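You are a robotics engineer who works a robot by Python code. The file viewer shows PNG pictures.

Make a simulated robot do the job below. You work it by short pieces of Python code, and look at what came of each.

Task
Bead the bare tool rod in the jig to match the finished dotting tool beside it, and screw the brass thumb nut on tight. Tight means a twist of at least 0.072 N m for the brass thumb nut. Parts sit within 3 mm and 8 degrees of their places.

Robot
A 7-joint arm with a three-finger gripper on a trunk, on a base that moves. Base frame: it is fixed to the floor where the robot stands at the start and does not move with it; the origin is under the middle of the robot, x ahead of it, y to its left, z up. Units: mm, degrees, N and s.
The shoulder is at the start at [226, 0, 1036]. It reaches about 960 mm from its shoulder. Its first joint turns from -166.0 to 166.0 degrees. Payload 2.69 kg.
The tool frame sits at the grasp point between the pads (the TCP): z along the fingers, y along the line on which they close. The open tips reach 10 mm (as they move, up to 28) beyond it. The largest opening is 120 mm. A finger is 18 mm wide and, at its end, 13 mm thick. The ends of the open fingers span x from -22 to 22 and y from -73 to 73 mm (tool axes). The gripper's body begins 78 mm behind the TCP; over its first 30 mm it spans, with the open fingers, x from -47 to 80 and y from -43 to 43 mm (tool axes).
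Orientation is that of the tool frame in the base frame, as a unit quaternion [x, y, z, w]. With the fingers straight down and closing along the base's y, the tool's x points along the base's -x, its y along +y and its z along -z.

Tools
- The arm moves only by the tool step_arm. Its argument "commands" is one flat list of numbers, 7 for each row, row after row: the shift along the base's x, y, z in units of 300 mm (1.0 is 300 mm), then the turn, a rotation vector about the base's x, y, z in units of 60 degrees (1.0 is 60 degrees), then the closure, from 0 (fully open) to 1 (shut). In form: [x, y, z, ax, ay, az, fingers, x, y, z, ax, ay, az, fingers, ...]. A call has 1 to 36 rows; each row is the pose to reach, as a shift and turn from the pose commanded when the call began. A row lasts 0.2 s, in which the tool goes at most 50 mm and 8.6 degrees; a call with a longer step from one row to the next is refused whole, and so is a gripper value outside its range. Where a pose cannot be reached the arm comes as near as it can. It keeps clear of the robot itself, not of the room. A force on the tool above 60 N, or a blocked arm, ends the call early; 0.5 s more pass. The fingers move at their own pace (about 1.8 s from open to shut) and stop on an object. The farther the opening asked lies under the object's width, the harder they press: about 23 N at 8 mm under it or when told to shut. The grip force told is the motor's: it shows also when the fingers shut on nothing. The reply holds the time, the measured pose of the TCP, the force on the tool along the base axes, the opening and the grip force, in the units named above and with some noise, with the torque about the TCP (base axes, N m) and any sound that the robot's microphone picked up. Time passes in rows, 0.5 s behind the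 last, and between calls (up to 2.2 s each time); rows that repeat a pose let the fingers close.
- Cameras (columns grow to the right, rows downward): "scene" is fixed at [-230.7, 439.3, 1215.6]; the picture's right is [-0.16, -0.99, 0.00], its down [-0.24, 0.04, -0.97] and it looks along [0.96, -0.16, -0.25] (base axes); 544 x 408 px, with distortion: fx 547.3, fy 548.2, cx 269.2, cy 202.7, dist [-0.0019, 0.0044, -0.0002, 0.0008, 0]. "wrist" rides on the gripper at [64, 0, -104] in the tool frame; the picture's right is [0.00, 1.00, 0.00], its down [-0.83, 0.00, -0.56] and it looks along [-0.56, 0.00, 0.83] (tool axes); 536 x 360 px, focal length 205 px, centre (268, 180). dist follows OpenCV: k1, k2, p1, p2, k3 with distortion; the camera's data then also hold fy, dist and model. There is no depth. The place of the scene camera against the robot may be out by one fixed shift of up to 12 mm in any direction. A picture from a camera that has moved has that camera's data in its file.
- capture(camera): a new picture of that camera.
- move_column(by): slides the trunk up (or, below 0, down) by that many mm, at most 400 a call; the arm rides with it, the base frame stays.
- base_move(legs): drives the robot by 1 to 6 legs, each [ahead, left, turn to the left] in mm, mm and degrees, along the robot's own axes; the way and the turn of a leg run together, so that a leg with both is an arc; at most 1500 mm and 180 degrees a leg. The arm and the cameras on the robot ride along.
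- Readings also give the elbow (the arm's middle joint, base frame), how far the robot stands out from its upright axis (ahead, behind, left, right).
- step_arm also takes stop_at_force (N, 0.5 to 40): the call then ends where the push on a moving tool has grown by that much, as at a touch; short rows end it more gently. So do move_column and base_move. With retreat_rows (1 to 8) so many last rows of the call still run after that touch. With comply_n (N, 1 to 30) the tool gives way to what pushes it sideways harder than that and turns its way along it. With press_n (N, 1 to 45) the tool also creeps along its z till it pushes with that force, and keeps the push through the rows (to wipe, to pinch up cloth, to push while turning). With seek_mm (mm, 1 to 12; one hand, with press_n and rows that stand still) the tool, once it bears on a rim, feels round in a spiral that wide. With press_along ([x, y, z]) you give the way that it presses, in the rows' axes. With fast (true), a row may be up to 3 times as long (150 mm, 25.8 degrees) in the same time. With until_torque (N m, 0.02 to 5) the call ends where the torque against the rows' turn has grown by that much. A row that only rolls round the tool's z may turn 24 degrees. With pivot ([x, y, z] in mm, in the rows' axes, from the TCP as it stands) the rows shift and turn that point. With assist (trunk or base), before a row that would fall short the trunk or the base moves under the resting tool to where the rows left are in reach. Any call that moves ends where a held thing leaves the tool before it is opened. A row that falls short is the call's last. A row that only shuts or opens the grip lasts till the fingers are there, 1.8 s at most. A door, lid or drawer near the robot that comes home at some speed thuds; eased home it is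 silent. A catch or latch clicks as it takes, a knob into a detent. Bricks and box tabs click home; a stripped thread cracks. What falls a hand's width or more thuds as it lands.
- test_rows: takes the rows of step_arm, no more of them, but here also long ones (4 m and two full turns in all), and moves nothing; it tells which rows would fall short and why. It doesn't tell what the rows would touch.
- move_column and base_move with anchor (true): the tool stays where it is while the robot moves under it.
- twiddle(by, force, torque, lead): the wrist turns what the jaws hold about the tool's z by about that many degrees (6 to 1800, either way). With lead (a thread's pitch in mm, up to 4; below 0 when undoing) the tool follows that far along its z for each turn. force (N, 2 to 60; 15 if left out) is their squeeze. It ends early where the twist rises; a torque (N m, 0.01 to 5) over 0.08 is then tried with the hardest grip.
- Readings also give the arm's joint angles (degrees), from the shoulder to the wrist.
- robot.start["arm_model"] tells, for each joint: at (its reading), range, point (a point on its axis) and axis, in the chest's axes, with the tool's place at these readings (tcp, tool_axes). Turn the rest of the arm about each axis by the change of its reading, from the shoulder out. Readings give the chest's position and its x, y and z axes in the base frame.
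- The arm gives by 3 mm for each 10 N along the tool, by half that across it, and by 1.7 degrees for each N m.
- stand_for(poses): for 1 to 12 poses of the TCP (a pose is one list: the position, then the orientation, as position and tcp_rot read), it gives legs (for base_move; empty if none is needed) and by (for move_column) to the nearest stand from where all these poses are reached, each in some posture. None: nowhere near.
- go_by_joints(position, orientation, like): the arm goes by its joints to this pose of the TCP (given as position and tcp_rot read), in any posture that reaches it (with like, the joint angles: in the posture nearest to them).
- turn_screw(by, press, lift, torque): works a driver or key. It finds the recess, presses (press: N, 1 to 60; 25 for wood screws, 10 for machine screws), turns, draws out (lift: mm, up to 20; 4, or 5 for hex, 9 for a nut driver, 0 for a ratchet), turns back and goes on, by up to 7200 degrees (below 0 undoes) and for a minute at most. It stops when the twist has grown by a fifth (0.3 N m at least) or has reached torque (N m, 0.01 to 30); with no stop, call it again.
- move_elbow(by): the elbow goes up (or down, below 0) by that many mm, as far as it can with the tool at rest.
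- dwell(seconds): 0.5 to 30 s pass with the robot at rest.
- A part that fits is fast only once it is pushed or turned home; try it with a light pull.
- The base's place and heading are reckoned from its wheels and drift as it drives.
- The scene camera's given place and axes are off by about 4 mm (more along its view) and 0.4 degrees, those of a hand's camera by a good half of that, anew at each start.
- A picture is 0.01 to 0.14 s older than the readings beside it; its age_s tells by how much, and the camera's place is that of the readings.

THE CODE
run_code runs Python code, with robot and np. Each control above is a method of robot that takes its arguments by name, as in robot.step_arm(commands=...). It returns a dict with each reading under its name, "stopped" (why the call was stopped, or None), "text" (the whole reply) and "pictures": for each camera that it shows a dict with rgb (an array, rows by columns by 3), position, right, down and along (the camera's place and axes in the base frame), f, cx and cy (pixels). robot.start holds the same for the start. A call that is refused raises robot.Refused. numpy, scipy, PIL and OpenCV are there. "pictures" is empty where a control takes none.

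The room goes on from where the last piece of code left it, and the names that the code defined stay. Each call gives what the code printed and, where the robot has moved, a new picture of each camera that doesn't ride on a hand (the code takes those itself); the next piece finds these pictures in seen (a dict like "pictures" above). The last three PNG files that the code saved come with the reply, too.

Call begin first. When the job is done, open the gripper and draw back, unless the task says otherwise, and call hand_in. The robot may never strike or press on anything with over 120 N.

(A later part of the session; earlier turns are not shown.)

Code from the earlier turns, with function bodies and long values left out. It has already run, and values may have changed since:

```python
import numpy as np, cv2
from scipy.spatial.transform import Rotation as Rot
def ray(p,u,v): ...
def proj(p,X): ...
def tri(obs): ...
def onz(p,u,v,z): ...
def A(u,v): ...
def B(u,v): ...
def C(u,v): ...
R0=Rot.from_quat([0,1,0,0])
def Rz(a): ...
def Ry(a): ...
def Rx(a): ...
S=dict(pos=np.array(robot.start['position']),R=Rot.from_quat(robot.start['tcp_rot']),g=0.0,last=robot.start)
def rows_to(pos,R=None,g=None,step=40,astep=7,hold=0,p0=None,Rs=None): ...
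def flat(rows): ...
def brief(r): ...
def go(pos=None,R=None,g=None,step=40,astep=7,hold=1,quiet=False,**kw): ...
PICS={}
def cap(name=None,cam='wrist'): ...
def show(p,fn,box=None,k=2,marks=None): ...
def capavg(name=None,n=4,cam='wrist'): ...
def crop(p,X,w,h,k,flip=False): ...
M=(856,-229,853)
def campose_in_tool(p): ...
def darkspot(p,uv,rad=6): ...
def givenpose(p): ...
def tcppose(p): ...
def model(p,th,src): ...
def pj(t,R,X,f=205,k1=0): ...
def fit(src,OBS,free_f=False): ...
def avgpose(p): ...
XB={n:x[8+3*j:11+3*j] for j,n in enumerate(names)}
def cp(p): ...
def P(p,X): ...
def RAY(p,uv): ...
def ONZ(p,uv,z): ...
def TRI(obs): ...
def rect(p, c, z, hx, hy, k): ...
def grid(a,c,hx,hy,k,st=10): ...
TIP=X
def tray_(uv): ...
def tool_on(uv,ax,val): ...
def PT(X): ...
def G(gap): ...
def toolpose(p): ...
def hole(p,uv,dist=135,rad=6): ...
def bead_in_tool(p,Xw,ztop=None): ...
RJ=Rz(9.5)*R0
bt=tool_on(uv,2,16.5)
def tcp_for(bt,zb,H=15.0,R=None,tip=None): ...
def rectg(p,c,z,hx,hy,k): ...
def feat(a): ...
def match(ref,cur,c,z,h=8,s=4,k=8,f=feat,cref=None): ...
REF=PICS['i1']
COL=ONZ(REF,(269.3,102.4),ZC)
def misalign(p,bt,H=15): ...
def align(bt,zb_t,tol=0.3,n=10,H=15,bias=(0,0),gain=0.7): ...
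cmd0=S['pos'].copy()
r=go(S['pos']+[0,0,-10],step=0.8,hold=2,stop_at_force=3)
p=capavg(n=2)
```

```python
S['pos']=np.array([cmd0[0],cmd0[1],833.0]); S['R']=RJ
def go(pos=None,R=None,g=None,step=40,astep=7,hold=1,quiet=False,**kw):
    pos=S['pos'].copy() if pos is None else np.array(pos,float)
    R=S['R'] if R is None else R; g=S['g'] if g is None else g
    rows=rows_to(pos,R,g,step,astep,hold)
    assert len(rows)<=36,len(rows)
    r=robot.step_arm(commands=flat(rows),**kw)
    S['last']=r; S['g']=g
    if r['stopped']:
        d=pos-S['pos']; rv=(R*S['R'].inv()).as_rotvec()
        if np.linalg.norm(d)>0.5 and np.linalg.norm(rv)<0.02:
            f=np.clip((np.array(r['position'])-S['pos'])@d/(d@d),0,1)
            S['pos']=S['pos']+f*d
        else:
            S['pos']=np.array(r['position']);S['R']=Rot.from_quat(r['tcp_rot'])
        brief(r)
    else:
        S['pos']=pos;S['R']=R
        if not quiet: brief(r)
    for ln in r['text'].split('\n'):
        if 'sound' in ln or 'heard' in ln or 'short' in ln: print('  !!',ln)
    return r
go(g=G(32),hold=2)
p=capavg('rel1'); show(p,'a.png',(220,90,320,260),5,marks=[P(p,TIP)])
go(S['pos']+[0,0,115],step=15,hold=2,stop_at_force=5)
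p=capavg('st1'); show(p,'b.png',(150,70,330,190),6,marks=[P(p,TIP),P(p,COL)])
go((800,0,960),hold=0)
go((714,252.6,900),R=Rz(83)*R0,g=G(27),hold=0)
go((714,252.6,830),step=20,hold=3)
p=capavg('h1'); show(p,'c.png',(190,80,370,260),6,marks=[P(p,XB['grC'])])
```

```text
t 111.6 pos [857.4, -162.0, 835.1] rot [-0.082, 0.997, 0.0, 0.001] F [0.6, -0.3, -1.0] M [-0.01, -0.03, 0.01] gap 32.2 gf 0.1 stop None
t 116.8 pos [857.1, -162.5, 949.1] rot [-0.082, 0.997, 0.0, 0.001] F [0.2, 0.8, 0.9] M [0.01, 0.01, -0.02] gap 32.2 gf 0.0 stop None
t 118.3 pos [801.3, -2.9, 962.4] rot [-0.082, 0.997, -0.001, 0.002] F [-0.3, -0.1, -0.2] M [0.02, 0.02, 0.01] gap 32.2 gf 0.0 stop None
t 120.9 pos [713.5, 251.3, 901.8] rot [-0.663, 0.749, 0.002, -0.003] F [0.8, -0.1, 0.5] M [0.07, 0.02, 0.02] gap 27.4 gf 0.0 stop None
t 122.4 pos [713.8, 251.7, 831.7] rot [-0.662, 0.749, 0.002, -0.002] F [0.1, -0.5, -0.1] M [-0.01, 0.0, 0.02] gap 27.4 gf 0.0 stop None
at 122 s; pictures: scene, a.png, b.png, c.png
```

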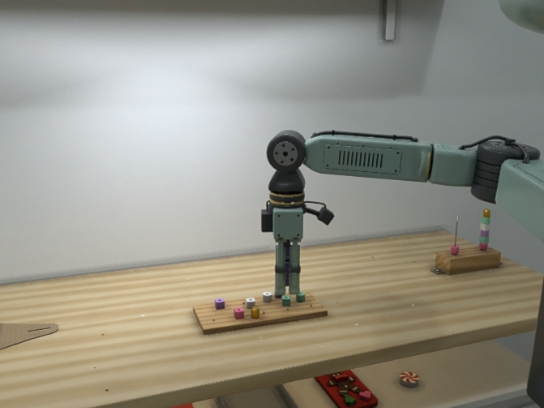

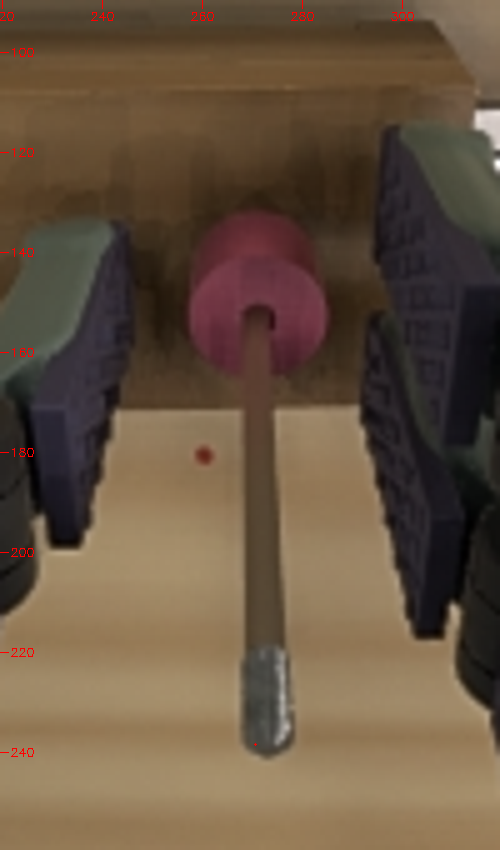

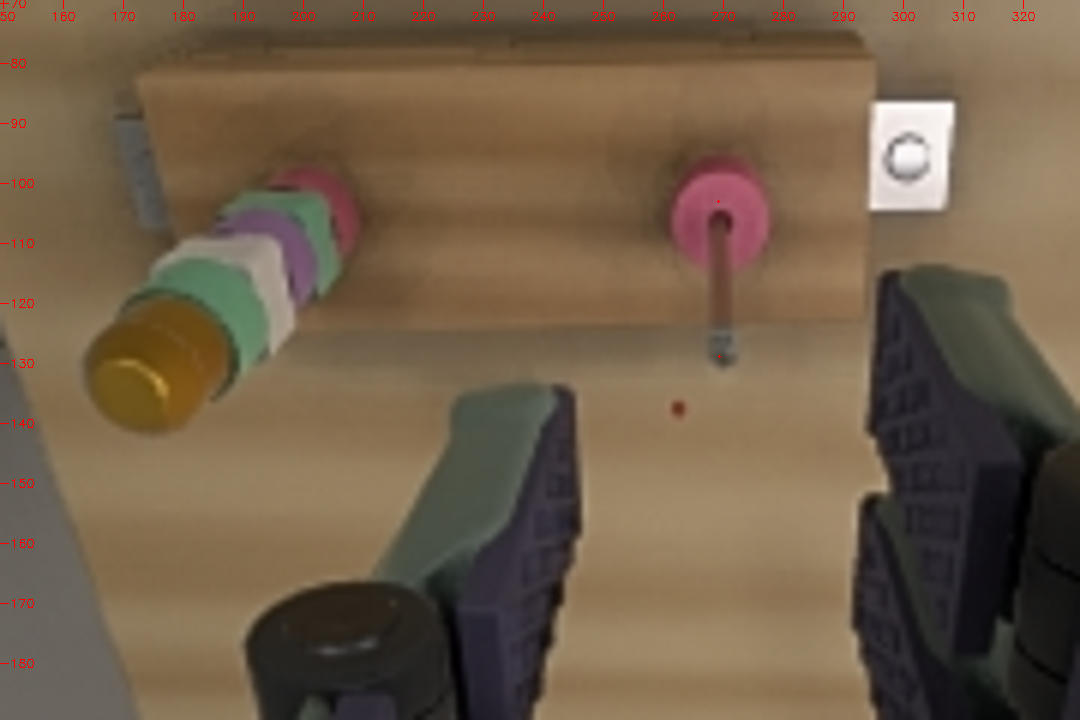

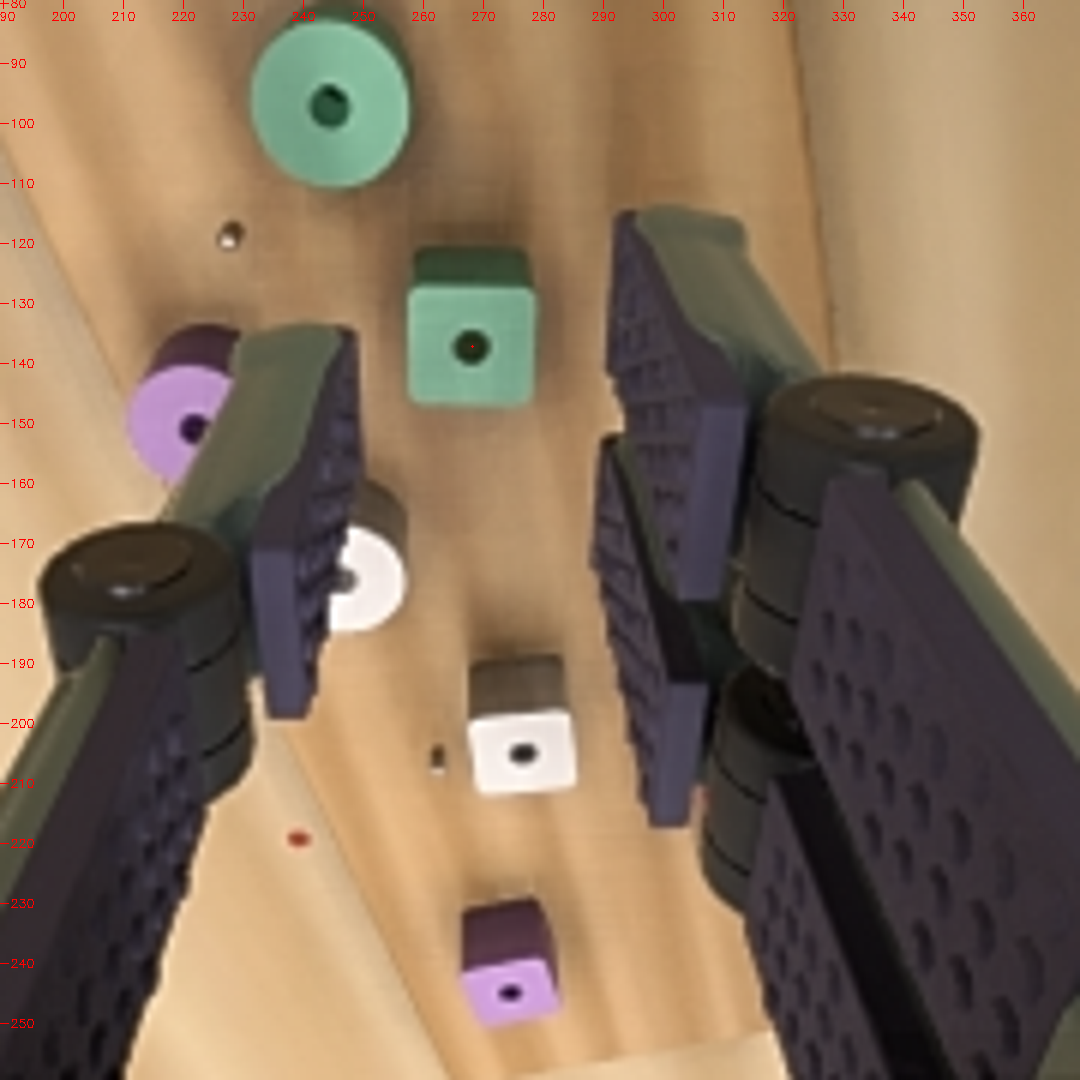

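```python
uv,W,b=bead_in_tool(p,XB['grC']); print(uv,W,b, 'peg',ONZ(p,(228,119.3),775.5))
def center_on(p,name,want=(0,0.3)):
    uv,W,b=bead_in_tool(p,XB[name]); Rt=toolpose(p)[1]
    d=Rt.apply([b[0]-want[0],b[1]-want[1],0]); print('bead in tool',b.round(2),'world',W.round(2)); return np.array([d[0],d[1],0])
d=center_on(p,'grC')
tgt=S['pos']+d; tgt[2]=805.3
go(tgt,step=6,hold=3,stop_at_force=3)
p=capavg('h2'); center_on(p,'grC'); print(toolpose(p)[0])
show(p,'a.png',(210,100,330,220),8,marks=[P(p,XB['grC'])])
```

```text
[268.11050103 137.39394647] [714.15511681 252.72797401 787.04155744] [ 3.79520046e-02 -6.89989982e-01  4.45141754e+01] peg [743.89083468 238.86186769 775.5       ]
bead in tool [ 4.000e-02 -6.900e-01  4.451e+01] world [714.16 252.73 787.04]
t 124.2 pos [715.2, 250.7, 806.1] rot [-0.662, 0.749, 0.002, -0.002] F [0.0, -0.6, 0.7] M [-0.03, 0.0, -0.01] gap 27.4 gf 0.1 stop None
bead in tool [-0.46  1.44 20.07] world [713.68 252.27 787.04]
[715.1468739  251.61258023 807.10520071]
at 124 s; pictures: scene, a.png
```

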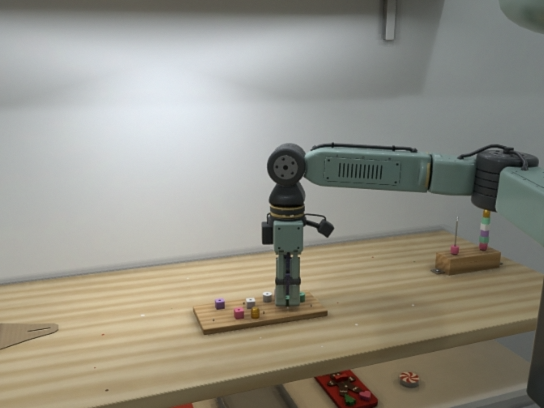

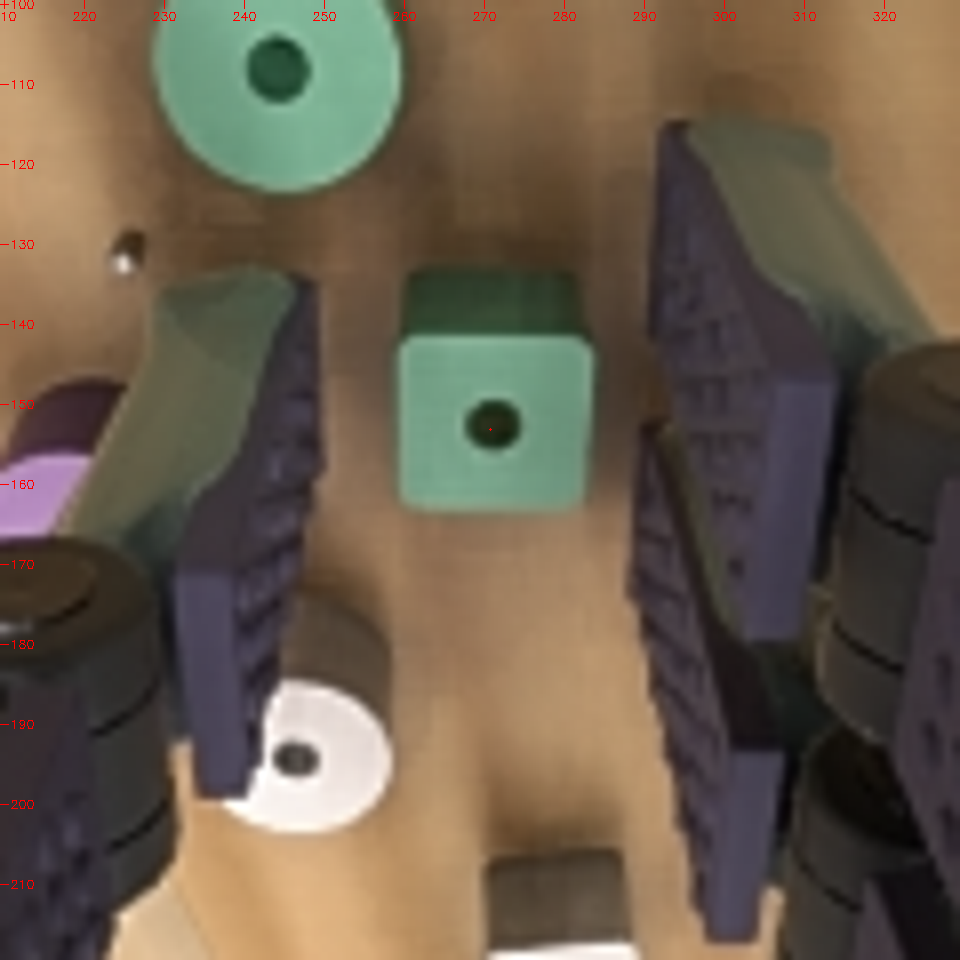

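```python
go(S['pos']+[-0.7,0.1,-1.5],step=1,hold=2,stop_at_force=3)
go(g=G(20),hold=1)
r=go(g=G(8),hold=3)
p=capavg('h3'); uv,W,b=bead_in_tool(p,XB['grC'],786.8); print(uv,W,b,toolpose(p)[0])
go(S['pos']+[0,0,30],step=8,hold=1)
p2=capavg('h4'); uv=hole(p2,uv); print(uv)
bt=tool_on(uv,2,b[2]); print(bt)
show(p,'a.png',(230,110,310,190),10);show(p2,'b.png',(230,110,310,190),10)
```

```text
t 125.2 pos [714.9, 251.6, 806.1] rot [-0.662, 0.749, 0.002, -0.002] F [0.1, -0.8, -1.0] M [0.03, -0.02, -0.02] gap 27.4 gf 0.0 stop None
t 126.0 pos [714.9, 251.6, 806.1] rot [-0.662, 0.749, 0.002, -0.002] F [-0.3, -0.1, 0.5] M [-0.01, -0.04, 0.0] gap 20.4 gf 0.1 stop None
t 127.4 pos [714.9, 251.6, 806.1] rot [-0.662, 0.749, 0.002, -0.002] F [-0.9, 0.7, 0.9] M [-0.01, 0.02, 0.02] gap 16.2 gf 14.9 stop None
[269.75976354 153.6725813 ] [714.21309332 252.41855844 786.8       ] [-0.89670734  0.44181301 19.42882653] [714.64073033 251.48075053 806.22720325]
t 128.7 pos [716.4, 251.9, 834.6] rot [-0.662, 0.749, 0.002, -0.003] F [-0.4, -0.2, -1.0] M [0.02, 0.02, -0.04] gap 16.2 gf 15.8 stop None
[269.75959168 153.65572044]
[-0.88  0.44 19.43]
at 129 s; pictures: scene, a.png, b.png
```

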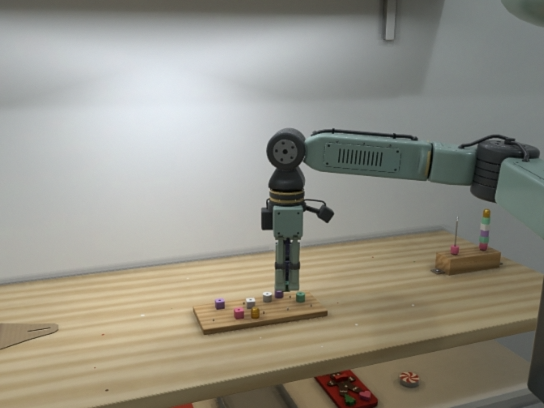

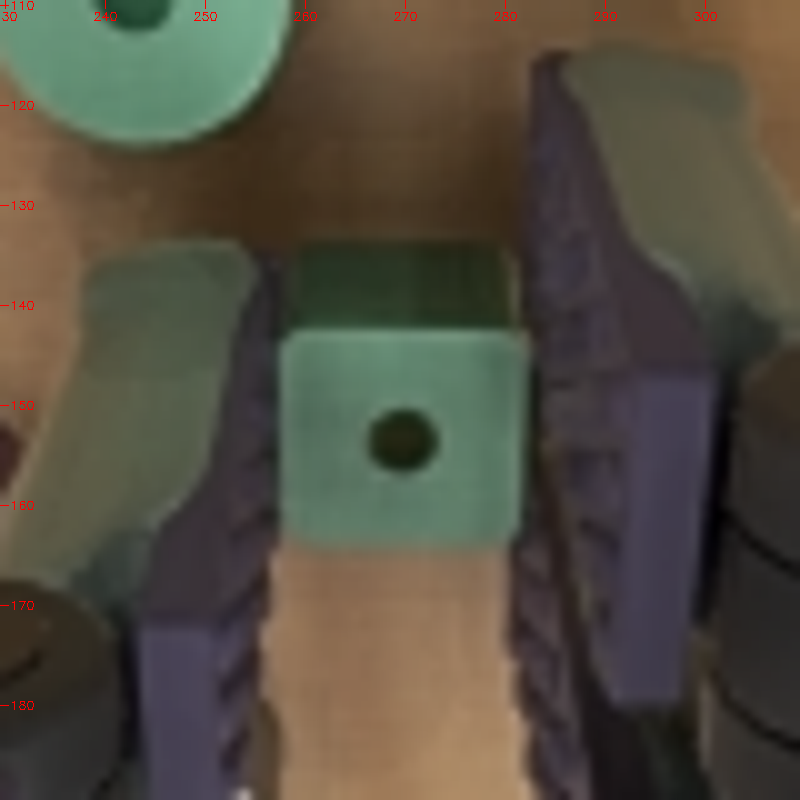

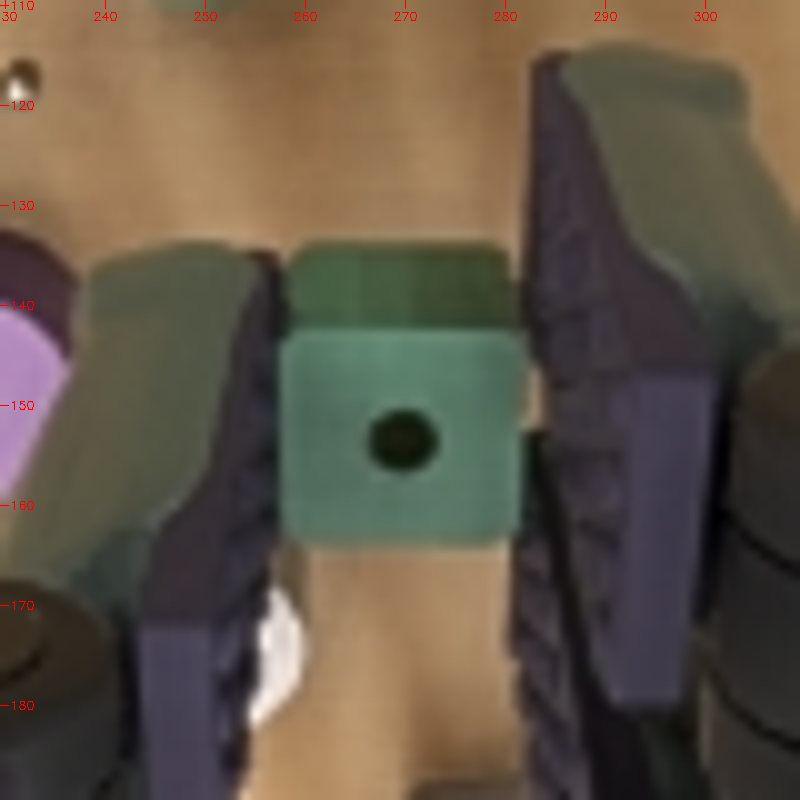

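```python
go((716,252,950),hold=0)
RJ2=Rz(10.3)*R0
go((800,0,965),R=RJ2,hold=0)
go(tcp_for(bt,TIP[2]+30,R=RJ2),hold=3)
p=capavg('i2')
st=PICS['st1']
def crop_uv(q,X,w,h,k,uv):
    u,v=proj(q,X); u=int(round(u));v=int(round(v))
    return (u+w//2-(uv[0]+.5)/k-.5, v+h//2-(uv[1]+.5)/k-.5)
o=[(st,(173.3,132.7)),(PICS['j3'],crop_uv(PICS['j3'],M,44,120,8,(607-352,143))),(PICS['j4'],crop_uv(PICS['j4'],M,44,120,8,(958-704,196))),(PICS['j2'],crop_uv(PICS['j2'],M,44,120,8,(250,75)))]
MT,e=TRI(o);print('model top',MT,e)
BOLT,e=TRI([(st,(300.8,95.6)),(PICS['r5'],(299.2,138)),(PICS['j1'],(311.7,136.3))]);print('bolt',BOLT,e)
JC,e=TRI([(st,(295.2,79)),(PICS['r5'],(288.5,130.3)),(PICS['rel1'],(314.3,107))]);print('jig corner',JC,e)
show(p,'a.png',(150,70,330,190),7,marks=[P(p,X_) for X_ in (TIP,COL,MT,BOLT,JC)])
```

```text
t 129.9 pos [717.0, 251.9, 952.1] rot [-0.662, 0.749, 0.002, -0.002] F [0.5, -0.5, -0.5] M [0.03, 0.02, -0.02] gap 16.2 gf 16.3 stop None
t 132.6 pos [801.5, -1.9, 965.3] rot [-0.09, 0.996, 0.002, -0.001] F [-0.3, -1.7, 0.0] M [0.04, -0.01, 0.0] gap 16.2 gf 15.5 stop None
t 134.3 pos [856.0, -165.1, 949.9] rot [-0.091, 0.996, 0.001, -0.001] F [0.1, -0.3, 0.3] M [0.02, -0.01, -0.02] gap 16.2 gf 15.5 stop None
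model top [ 871.88 -238.47  895.  ] [2.2, 0.35, 1.92, 0.3]
bolt [ 850.32 -119.64  764.2 ] [0.08, 0.26, 0.29]
jig corner [ 827.77 -136.33  798.32] [0.25, 0.13, 0.13]
at 134 s; pictures: scene, a.png
```

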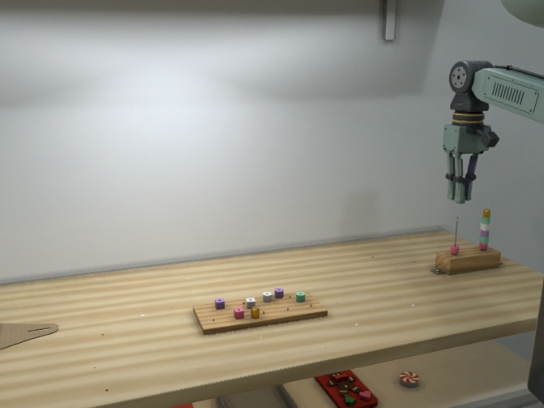

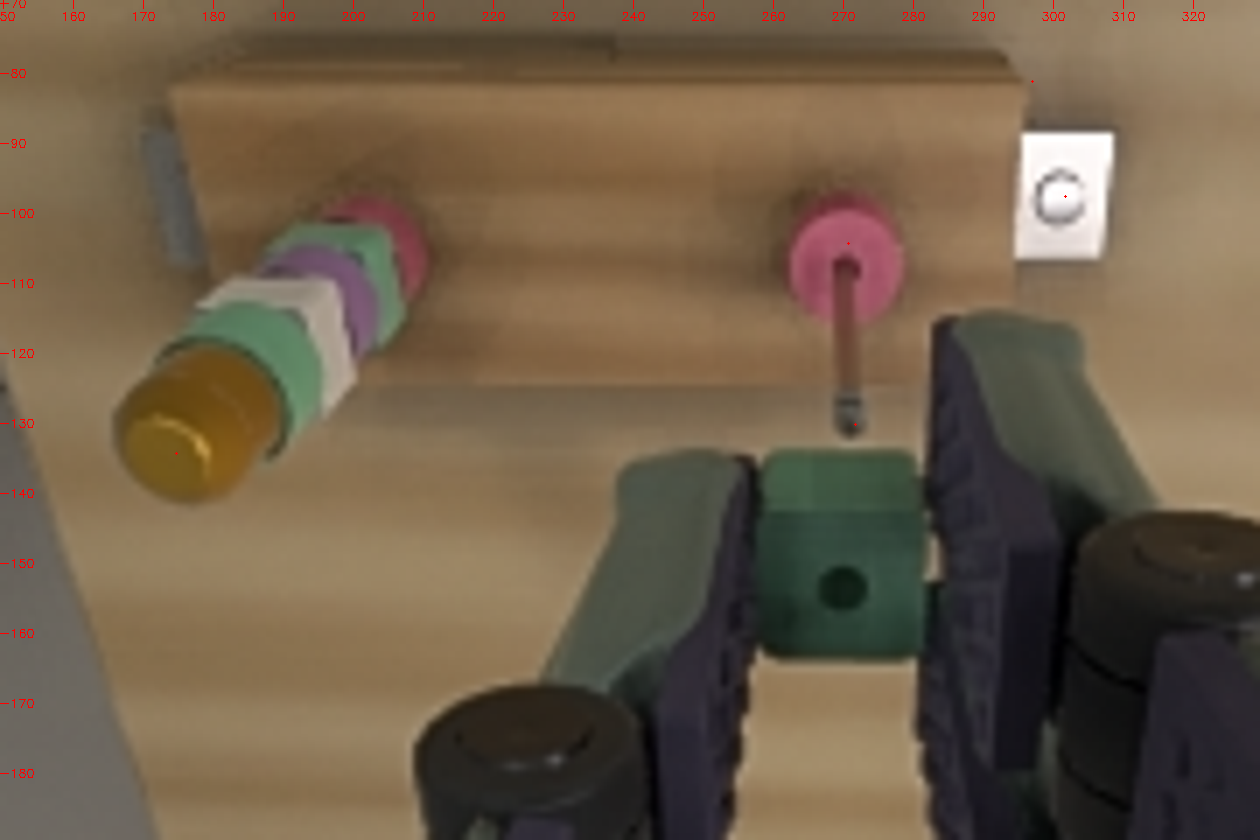

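```python
def gray(a): return a.mean(2).astype(np.float32)
def lg(a):
    g=np.log(a.mean(2)+10).astype(np.float32); return g-cv2.GaussianBlur(g,(0,0),24)
JC2=ONZ(REF,(171.7,81.5),798.3); print(JC2)
FE=[(BOLT,11,feat,1.0),(JC,7,lg,0.7),(JC2,7,lg,0.5),(np.array([871.7,-239.2,889.]),9,feat,0.8)]
def track(p,ref=None,verbose=False):
    ref=REF if ref is None else ref
    C_=cp(p)[0]; A_=[];b_=[]
    for X_,h,f,w in FE:
        d,q=match(ref,p,X_,X_[2],h=h,s=3,k=8,f=f)
        if verbose: print('   ',d.round(2),round(q,3))
        if q<0.75 or np.abs(d).max()>2.8: continue
        s=(X_-C_)[:2]/(X_-C_)[2]
        A_+=[[w,0,-s[0]*w],[0,w,-s[1]*w]]; b_+=[d[0]*w,d[1]*w]
    n=len(b_)//2
    A_+=[[0.15,0,0],[0,0.15,0],[0,0,0.3]];b_+=[0,0,0]
    return np.linalg.lstsq(np.array(A_),np.array(b_),rcond=None)[0],n
RODXY=np.array([857.15,-160.85])
def misalign(p,bt,H=15,verbose=False):
    e,n=track(p,verbose=verbose)
    t,Rt=toolpose(p); b=t-e+Rt.apply([bt[0],bt[1],bt[2]+H])
    return RODXY-b[:2], b[2], n, e
def tip_from(p,uv):
    e,n=track(p); t,R=cp(p); return ONZ(p,uv,TIP[2]+e[2])-e
print(misalign(p,bt,verbose=True)); print('tip',tip_from(p,(270.9,129.6)))
go(S['pos']+[0,0,-26],step=8,hold=2,stop_at_force=3)
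p=capavg(n=2); print(misalign(p,bt,verbose=True))
p,ok=align(bt,TIP[2]+3,tol=0.45,n=6)
show(p,'a.png',(150,70,330,190),7,marks=[P(p,X_) for X_ in (TIP,COL,MT,BOLT,JC)])
```

```text
[ 854.02372945 -272.36085225  798.3       ]
    [ 0.59 -0.3 ] 0.99
    [ 0.54 -0.86] 0.827
    [ 0.78 -0.6 ] 0.856
    [ 0.65 -0.26] 0.993
(array([1.01053798, 1.85040789]), np.float64(916.2701968248828), 4, array([ 0.62890286, -0.43376185, -0.06012331]))
tip [ 856.58072145 -161.31212015  885.52      ]
t 135.9 pos [855.5, -162.9, 925.8] rot [-0.091, 0.996, 0.001, 0.0] F [0.4, 0.3, -0.1] M [-0.01, -0.05, 0.01] gap 16.2 gf 15.9 stop None
    [0.46 0.09] 0.983
    [-0.01 -0.87] 0.842
    [ 0.15 -1.02] 0.863
    [ 1.2  -1.36] 0.984
(array([0.67252561, 0.70715634]), np.float64(890.1220624786955), 4, array([ 0.11664434, -0.54310413,  1.43266085]))
 it 0 err [0.68 0.71] zb 890.13 q 4 cmd [ 856.69 -161.63  923.95]
 it 1 err [-0.4   0.85] zb 888.97 q 4 cmd [ 857.17 -161.13  922.83]
 it 2 err [-0.46 -0.15] zb 889.08 q 4 cmd [ 856.89 -160.54  922.83]
 it 3 err [-0.44 -0.12] zb 889.1 q 4 cmd [ 856.57 -160.64  922.83]
 it 4 err [ 0.56 -0.31] zb 889.08 q 4 cmd [ 856.26 -160.73  922.83]
 it 5 err [-0.16 -0.05] zb 889.48 q 4 cmd [ 856.66 -160.95  922.83]
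at 140 s; pictures: scene, a.png
```

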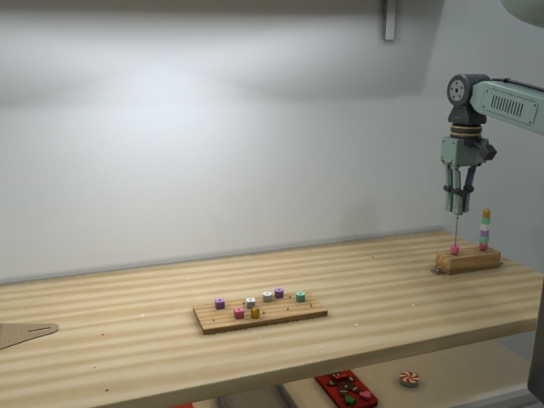

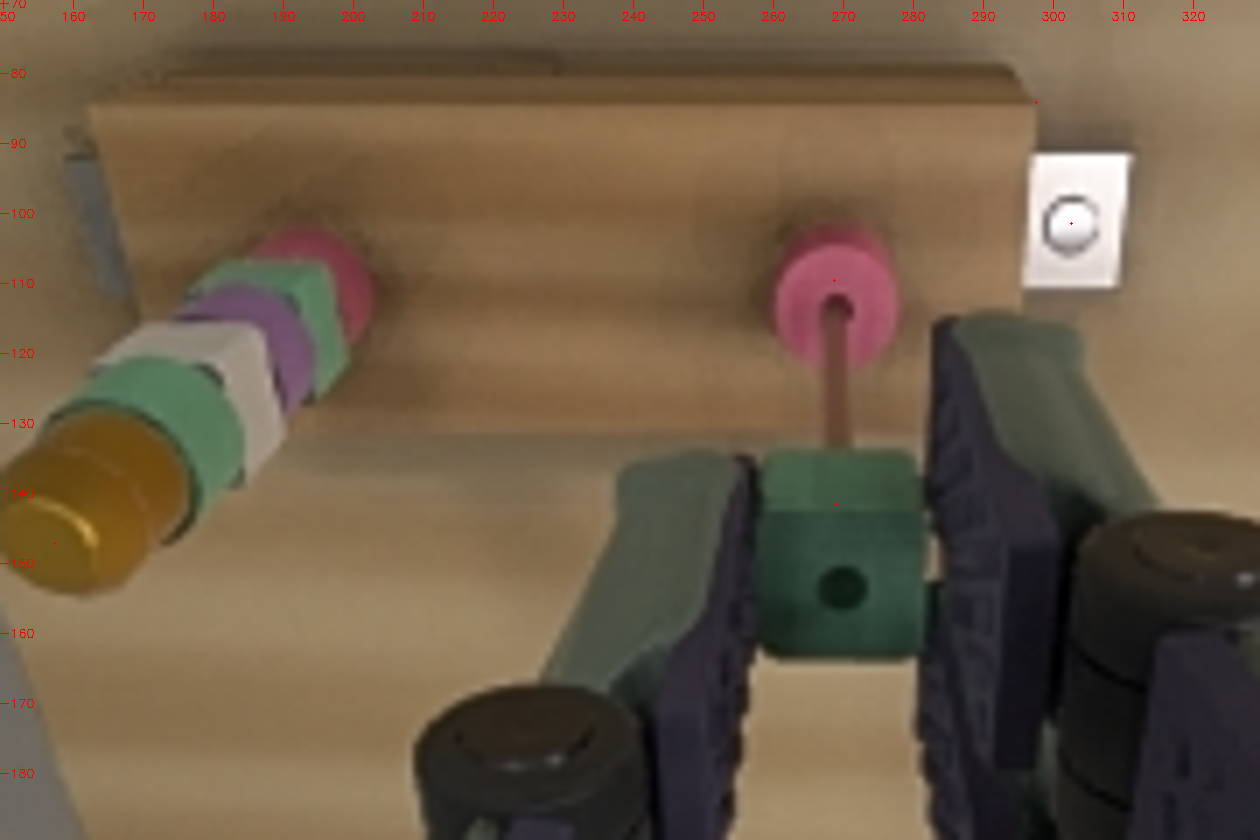

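```python
r=go(S['pos']+[0,0,-10],step=1.0,hold=2,stop_at_force=3)
p=capavg(n=2); print(misalign(p,bt))
if not r['stopped']:
    r=go(S['pos']+[0,0,-14],step=1.5,hold=2,stop_at_force=4)
    p=capavg(n=2); print(misalign(p,bt))
show(p,'a.png',(220,90,320,190),9,marks=[P(p,TIP)])
```

```text
t 142.6 pos [856.4, -163.1, 913.5] rot [-0.091, 0.996, 0.001, 0.0] F [-0.4, 0.3, 0.0] M [0.0, 0.0, 0.0] gap 16.2 gf 15.6 stop None
(array([-0.61233361,  0.11043693]), np.float64(878.6027543095225), 4, array([-0.58944794, -0.41342706,  0.6223523 ]))
t 145.2 pos [856.6, -162.3, 901.4] rot [-0.091, 0.996, 0.001, 0.0] F [-0.2, 0.6, -0.2] M [0.01, -0.01, 0.01] gap 16.2 gf 15.7 stop None
(array([-0.51688068,  0.91274434]), np.float64(865.02680396765), 4, array([-0.30187948,  0.48353468,  1.46357899]))
at 145 s; pictures: scene, a.png
```

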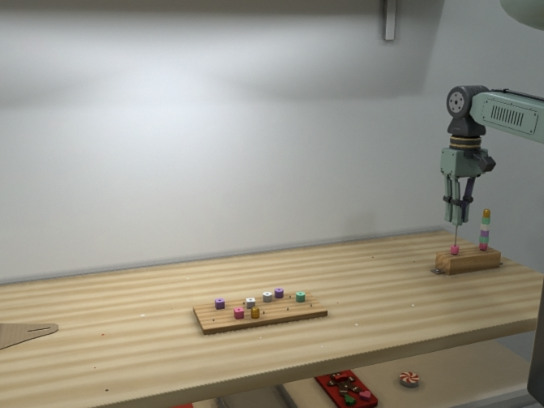

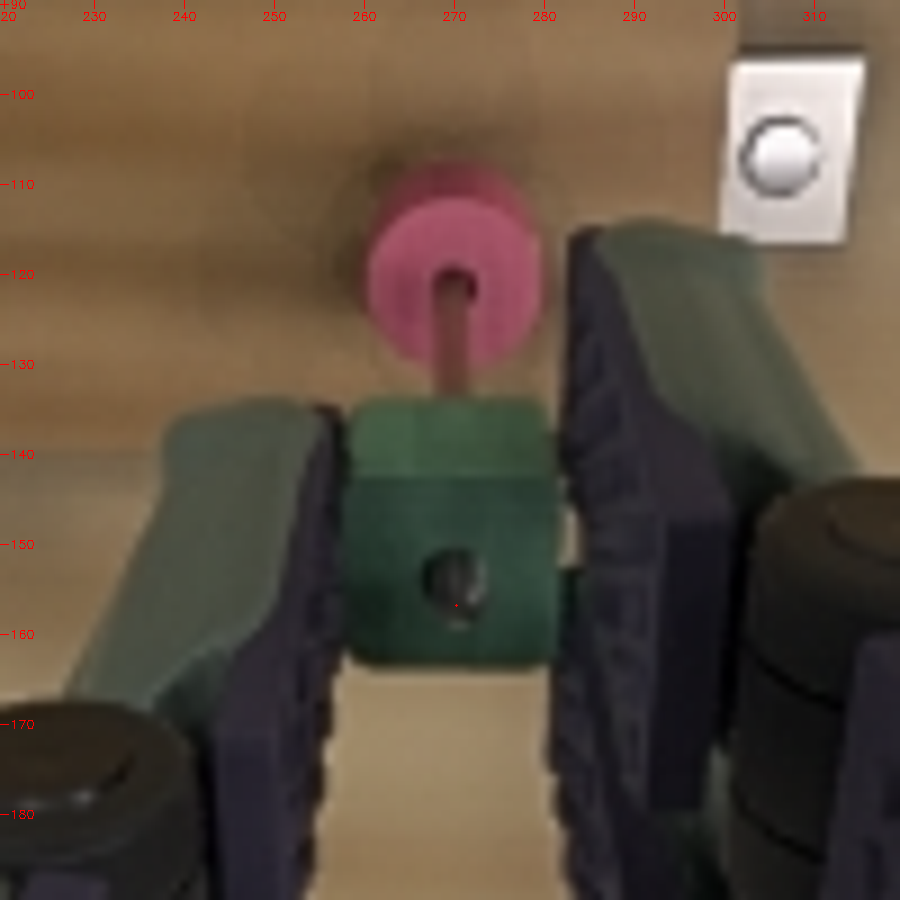

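```python
def seat(ztcp,dxy=(0,0)):
    r=go([S['pos'][0]+dxy[0],S['pos'][1]+dxy[1],ztcp+5],step=3,hold=1,stop_at_force=5)
    if r['stopped']: print('EARLY STOP'); return r
    r=go(S['pos']+[0,0,-10],step=0.8,hold=2,stop_at_force=3)
    return r
r=seat(850.6,(-0.2,0.4))
p=capavg(n=2); print(toolpose(p)[0],S['pos']); show(p,'a.png',(220,90,320,240),6,marks=[P(p,TIP)])
```

```text
t 148.6 pos [856.1, -161.6, 856.5] rot [-0.09, 0.996, 0.002, 0.0] F [-0.2, -0.1, 0.0] M [0.03, 0.02, 0.02] gap 16.2 gf 15.5 stop None
t 151.5 pos [855.4, -161.4, 850.7] rot [-0.091, 0.996, 0.002, 0.0] F [-0.2, 0.3, 0.4] M [0.03, 0.01, 0.02] gap 16.2 gf 16.0 stop stopped in row 12: the force on the tool changed by as much as was asked; the commanded pose now lies on the row's line, as far along as the tool got
[ 856.27766422 -160.72786011  850.5464653 ] [ 856.45605652 -160.54796089  850.7       ]
at 151 s; pictures: scene, a.png
```

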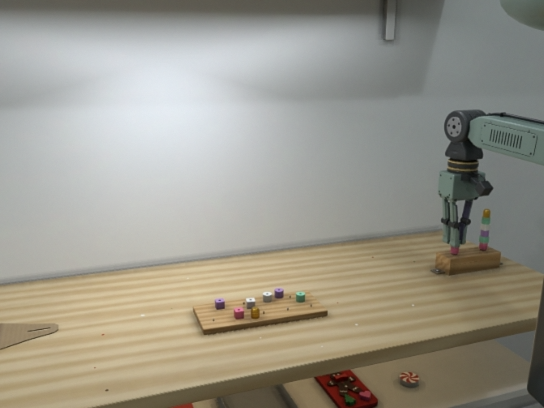

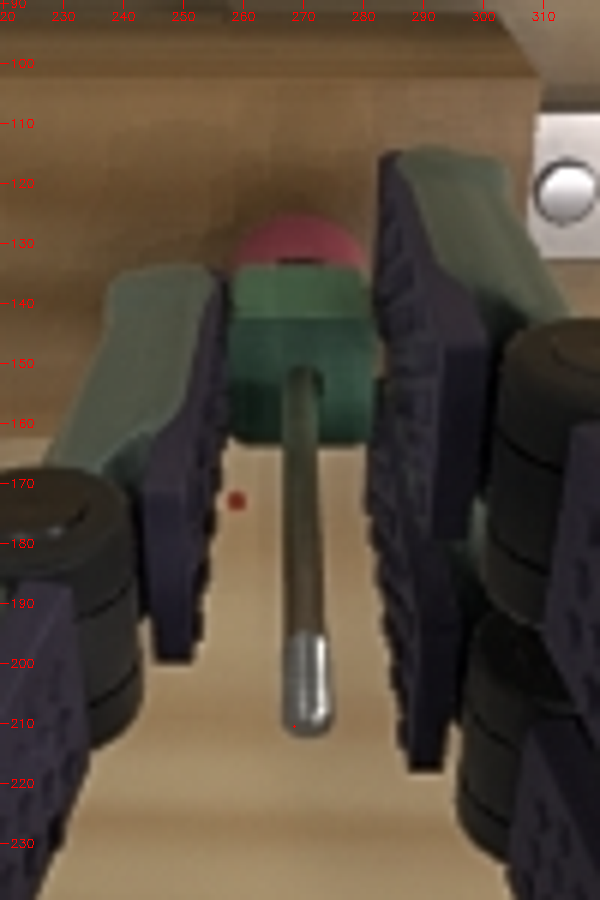

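```python
def release_and_rise(name,gap=32):
    go(g=G(gap),hold=2)
    r=go([S['pos'][0],S['pos'][1],948],step=15,hold=2,stop_at_force=5)
    assert not r['stopped']
    p=capavg(name); show(p,'a.png',(150,70,330,190),6,marks=[P(p,TIP)])
def hover(name,yaw,gap=28):
    X=XB[name]
    go((800,0,960),hold=0,quiet=True)
    go((X[0],X[1],900),R=Rz(yaw)*R0,g=G(gap),hold=0,quiet=True)
    go((X[0],X[1],830),step=20,hold=3)
    p=capavg('h1'); show(p,'b.png',(190,80,370,260),5,marks=[P(p,X)])
    return p
release_and_rise('st2')
p=hover('purR',-70,29)
d=center_on(p,'purR',(0,0.9))
```

```text
t 152.4 pos [855.4, -161.5, 850.7] rot [-0.091, 0.996, 0.002, 0.0] F [0.7, 0.7, 0.2] M [-0.01, 0.04, 0.03] gap 31.6 gf 0.1 stop None
t 156.9 pos [857.3, -162.0, 947.2] rot [-0.091, 0.996, 0.002, 0.0] F [0.1, -0.2, 1.1] M [0.0, -0.01, -0.02] gap 31.6 gf 0.1 stop None
t 162.6 pos [749.8, 259.0, 829.6] rot [0.574, 0.819, 0.0, -0.001] F [0.1, 0.3, 0.8] M [-0.01, -0.02, 0.02] gap 28.7 gf 0.1 stop None
bead in tool [ 0.99  2.01 42.23] world [750.96 260.55 787.34]
at 163 s; pictures: scene, a.png, b.png
```

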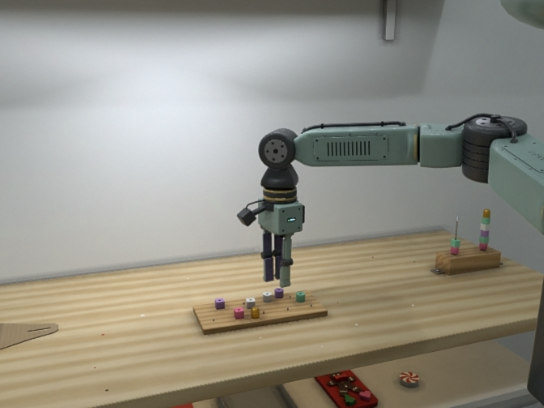

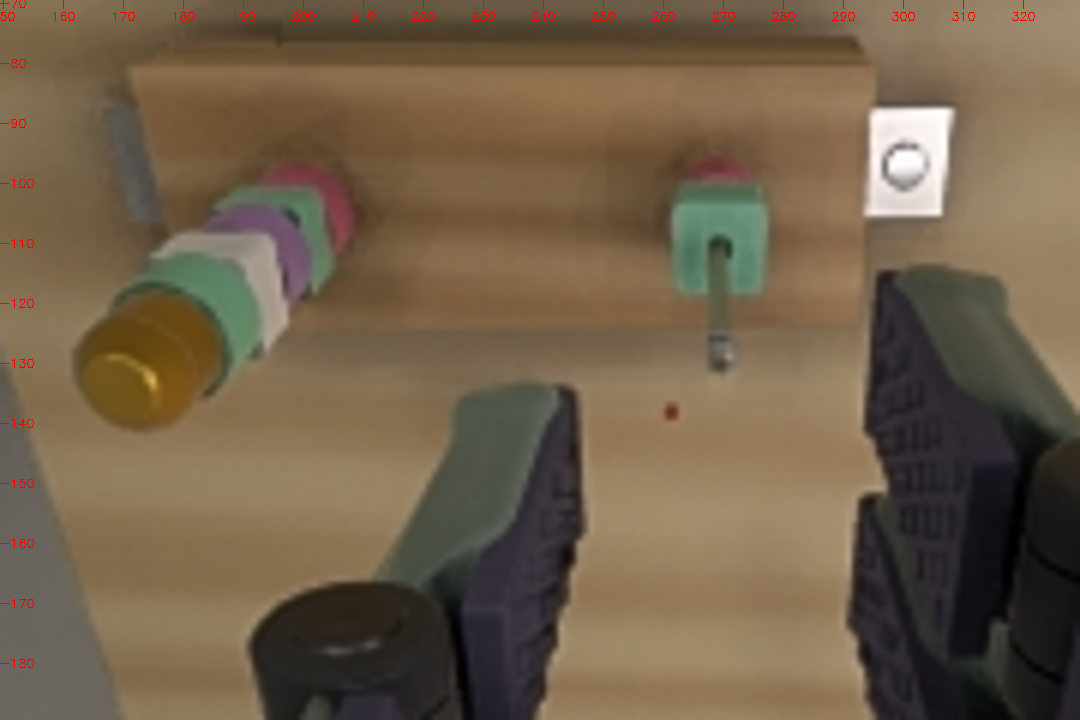

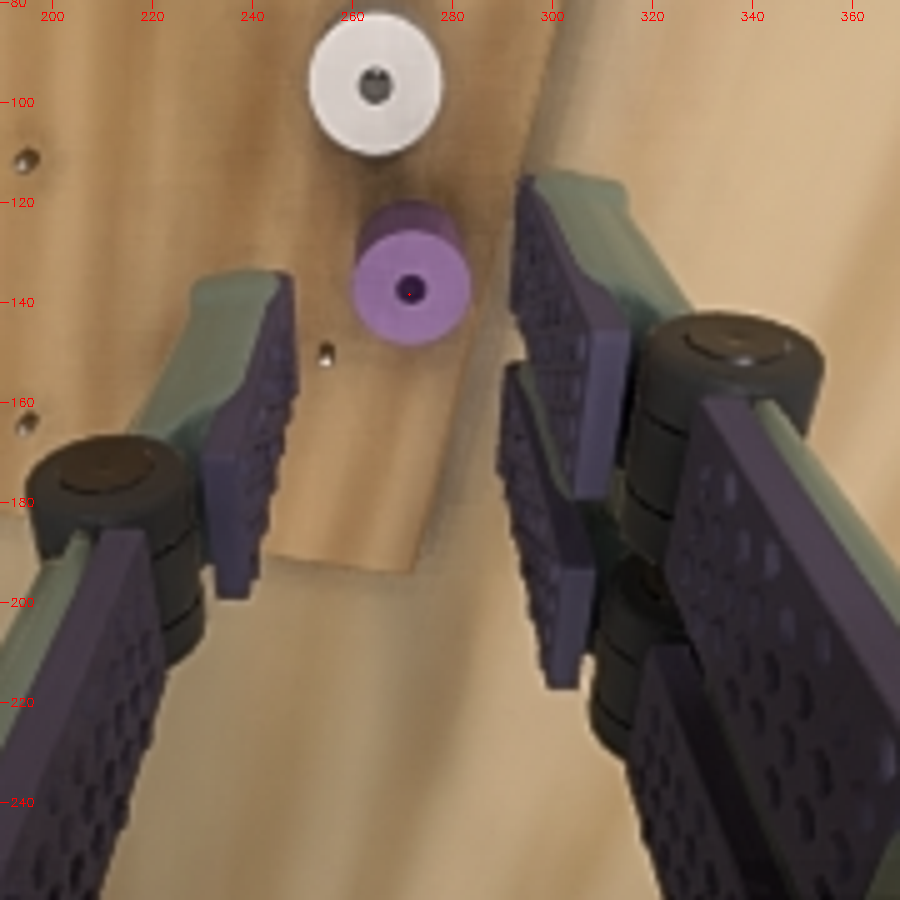

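```python
def pick(name,d,want,gclose,z=804.3):
    tgt=S['pos']+d*0.7; tgt[2]=z
    r=go(tgt,step=6,hold=3,stop_at_force=3); assert not r['stopped']
    for it in range(3):
        p=capavg('h2',n=2); d=center_on(p,name,want)
        if np.linalg.norm(d)<1.0: break
        assert np.linalg.norm(d)<3.5
        r=go(S['pos']+d*0.8,hold=2,stop_at_force=3); assert not r['stopped']
    go(g=G(gclose+13),hold=1,quiet=True)
    r=go(g=G(gclose),hold=3)
    p=capavg('h3'); uv,W,b=bead_in_tool(p,XB[name],786.8); print(uv,W,b,toolpose(p)[0])
    go(S['pos']+[0,0,30],step=8,hold=1)
    p2=capavg('h4'); uv=hole(p2,uv); bt=tool_on(uv,2,b[2]); print(uv,bt)
    show(p,'a.png',(230,100,310,190),8);show(p2,'b.png',(230,100,310,190),8)
    return bt
bt=pick('purR',d,(0,0.9),9)
```

```text
t 164.4 pos [754.2, 259.8, 803.8] rot [0.574, 0.819, 0.0, -0.001] F [-0.7, 0.1, 0.2] M [0.0, 0.01, -0.01] gap 28.7 gf 0.0 stop None
bead in tool [ 1.07 -0.93 16.27] world [752.54 260.38 787.34]
t 165.2 pos [749.7, 260.4, 802.9] rot [0.574, 0.819, 0.0, -0.001] F [0.1, 0.6, -0.2] M [0.0, 0.03, -0.02] gap 28.7 gf 0.1 stop None
bead in tool [-0.13  1.3  16.11] world [751.31 260.69 787.34]
t 167.4 pos [749.7, 260.3, 802.9] rot [0.574, 0.819, 0.0, -0.001] F [-0.4, 0.7, 1.0] M [0.0, -0.01, 0.0] gap 17.4 gf 16.5 stop None
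[270.32599485 154.80366253] [750.92454795 260.30949254 786.8       ] [-0.29041476  0.78997042 16.6526326 ] [750.11628963 260.30481647 803.45428663]
t 168.6 pos [749.9, 259.7, 835.7] rot [0.575, 0.818, -0.001, 0.0] F [0.2, -0.3, 0.4] M [0.0, -0.02, -0.02] gap 17.4 gf 16.6 stop None
[270.3435045  154.78860313] [-0.28  0.8  16.65]
at 169 s; pictures: scene, a.png, b.png
```

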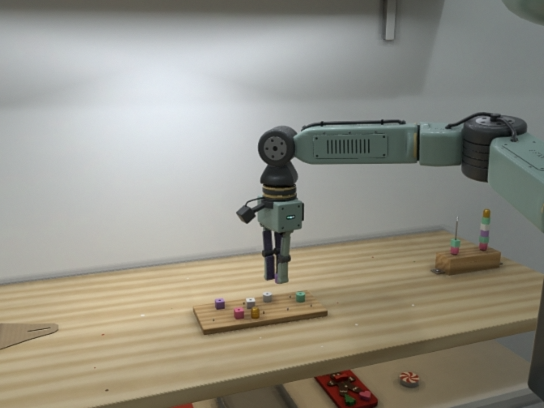

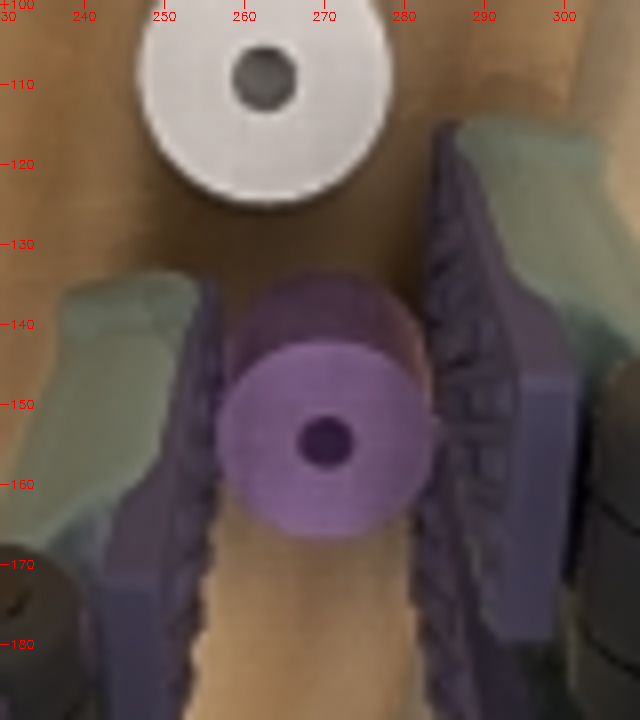

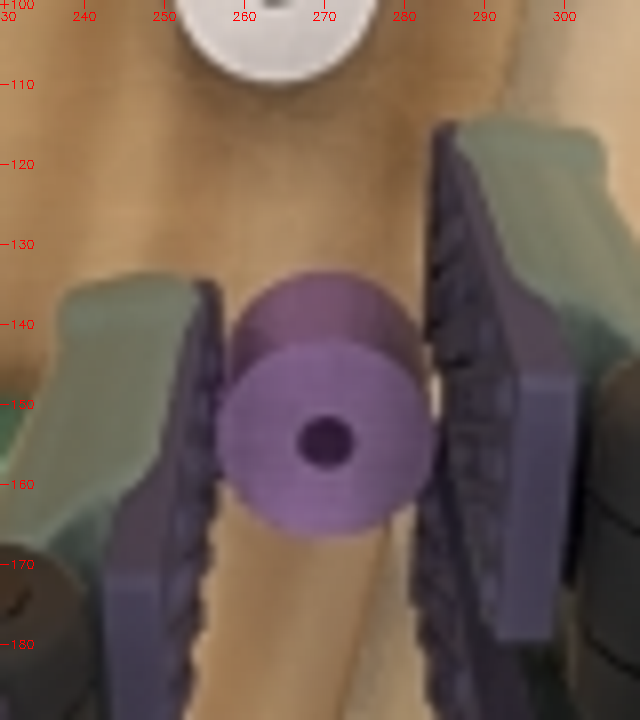

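```python
def to_rod(bt,H=15):
    go((S['pos'][0],S['pos'][1],950),hold=0,quiet=True)
    go((800,0,965),R=RJ2,hold=0,quiet=True)
    go(tcp_for(bt,TIP[2]+30,H,R=RJ2,tip=RODXY)+[0,0.6,0],hold=3)
    p=capavg('i'); print(misalign(p,bt,H)); show(p,'a.png',(220,90,320,190),7,marks=[P(p,TIP)])
    go(S['pos']+[0,0,-26],step=8,hold=2,stop_at_force=3)
    return p
def thread(bt):
    p,ok=align(bt,TIP[2]+3,tol=0.45,n=7)
    r=go(S['pos']+[0,0,-10],step=1.0,hold=2,stop_at_force=3)
    p=capavg(n=2); print(misalign(p,bt))
    if not r['stopped']:
        r=go(S['pos']+[0,0,-14],step=1.5,hold=2,stop_at_force=4)
        p=capavg(n=2); print(misalign(p,bt))
    show(p,'b.png',(220,90,320,190),7,marks=[P(p,TIP)])
    return r
p=to_rod(bt); print(hole(p,PT(bt)),PT(bt))
r=thread(bt)
```

```text
t 174.2 pos [855.0, -164.4, 947.1] rot [-0.091, 0.996, 0.002, 0.001] F [-0.4, 1.1, -0.2] M [0.0, 0.0, 0.02] gap 17.4 gf 16.6 stop None
(array([2.09731666, 2.00470016]), np.float64(914.2083436388056), 4, array([0.44578178, 0.4378056 , 0.81171249]))
t 175.8 pos [856.1, -163.9, 920.2] rot [-0.091, 0.996, 0.002, 0.0] F [0.0, 0.1, -0.9] M [-0.02, -0.01, 0.03] gap 17.4 gf 16.4 stop None
[270.22931462 155.07481894] [270.34163615 154.79125832]
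 it 0 err [0.05 1.52] zb 887.84 q 4 cmd [ 857.02 -161.09  921.17]
 it 1 err [0.21 0.44] zb 888.07 q 4 cmd [ 857.06 -160.02  921.17]
 it 2 err [ 0.02 -0.54] zb 888.13 q 4 cmd [ 857.2  -159.71  921.17]
 it 3 err [ 0.03 -0.5 ] zb 888.1 q 4 cmd [ 857.21 -160.09  921.17]
 it 4 err [-0.65  0.31] zb 887.99 q 4 cmd [ 857.23 -160.44  921.17]
 it 5 err [ 0.33 -0.64] zb 888.05 q 4 cmd [ 856.77 -160.23  921.17]
 it 6 err [ 0.35 -0.71] zb 889.04 q 4 cmd [ 857.   -160.67  921.17]
t 184.1 pos [857.7, -161.6, 911.4] rot [-0.091, 0.996, 0.002, 0.001] F [0.9, 0.6, -0.1] M [0.01, -0.05, -0.02] gap 17.4 gf 16.3 stop None
(array([-0.2742395 , -0.09155484]), np.float64(877.8200903542242), 4, array([0.25853365, 0.43675289, 1.32353711]))
t 186.7 pos [855.9, -161.0, 897.9] rot [-0.091, 0.996, 0.002, 0.001] F [-0.2, 0.7, -0.4] M [0.02, -0.04, -0.01] gap 17.4 gf 16.4 stop None
(array([-0.63431676, -0.58819436]), np.float64(864.39079628055), 4, array([-0.9653748 ,  0.4417554 ,  1.89333177]))
at 187 s; pictures: scene, a.png, b.png
```

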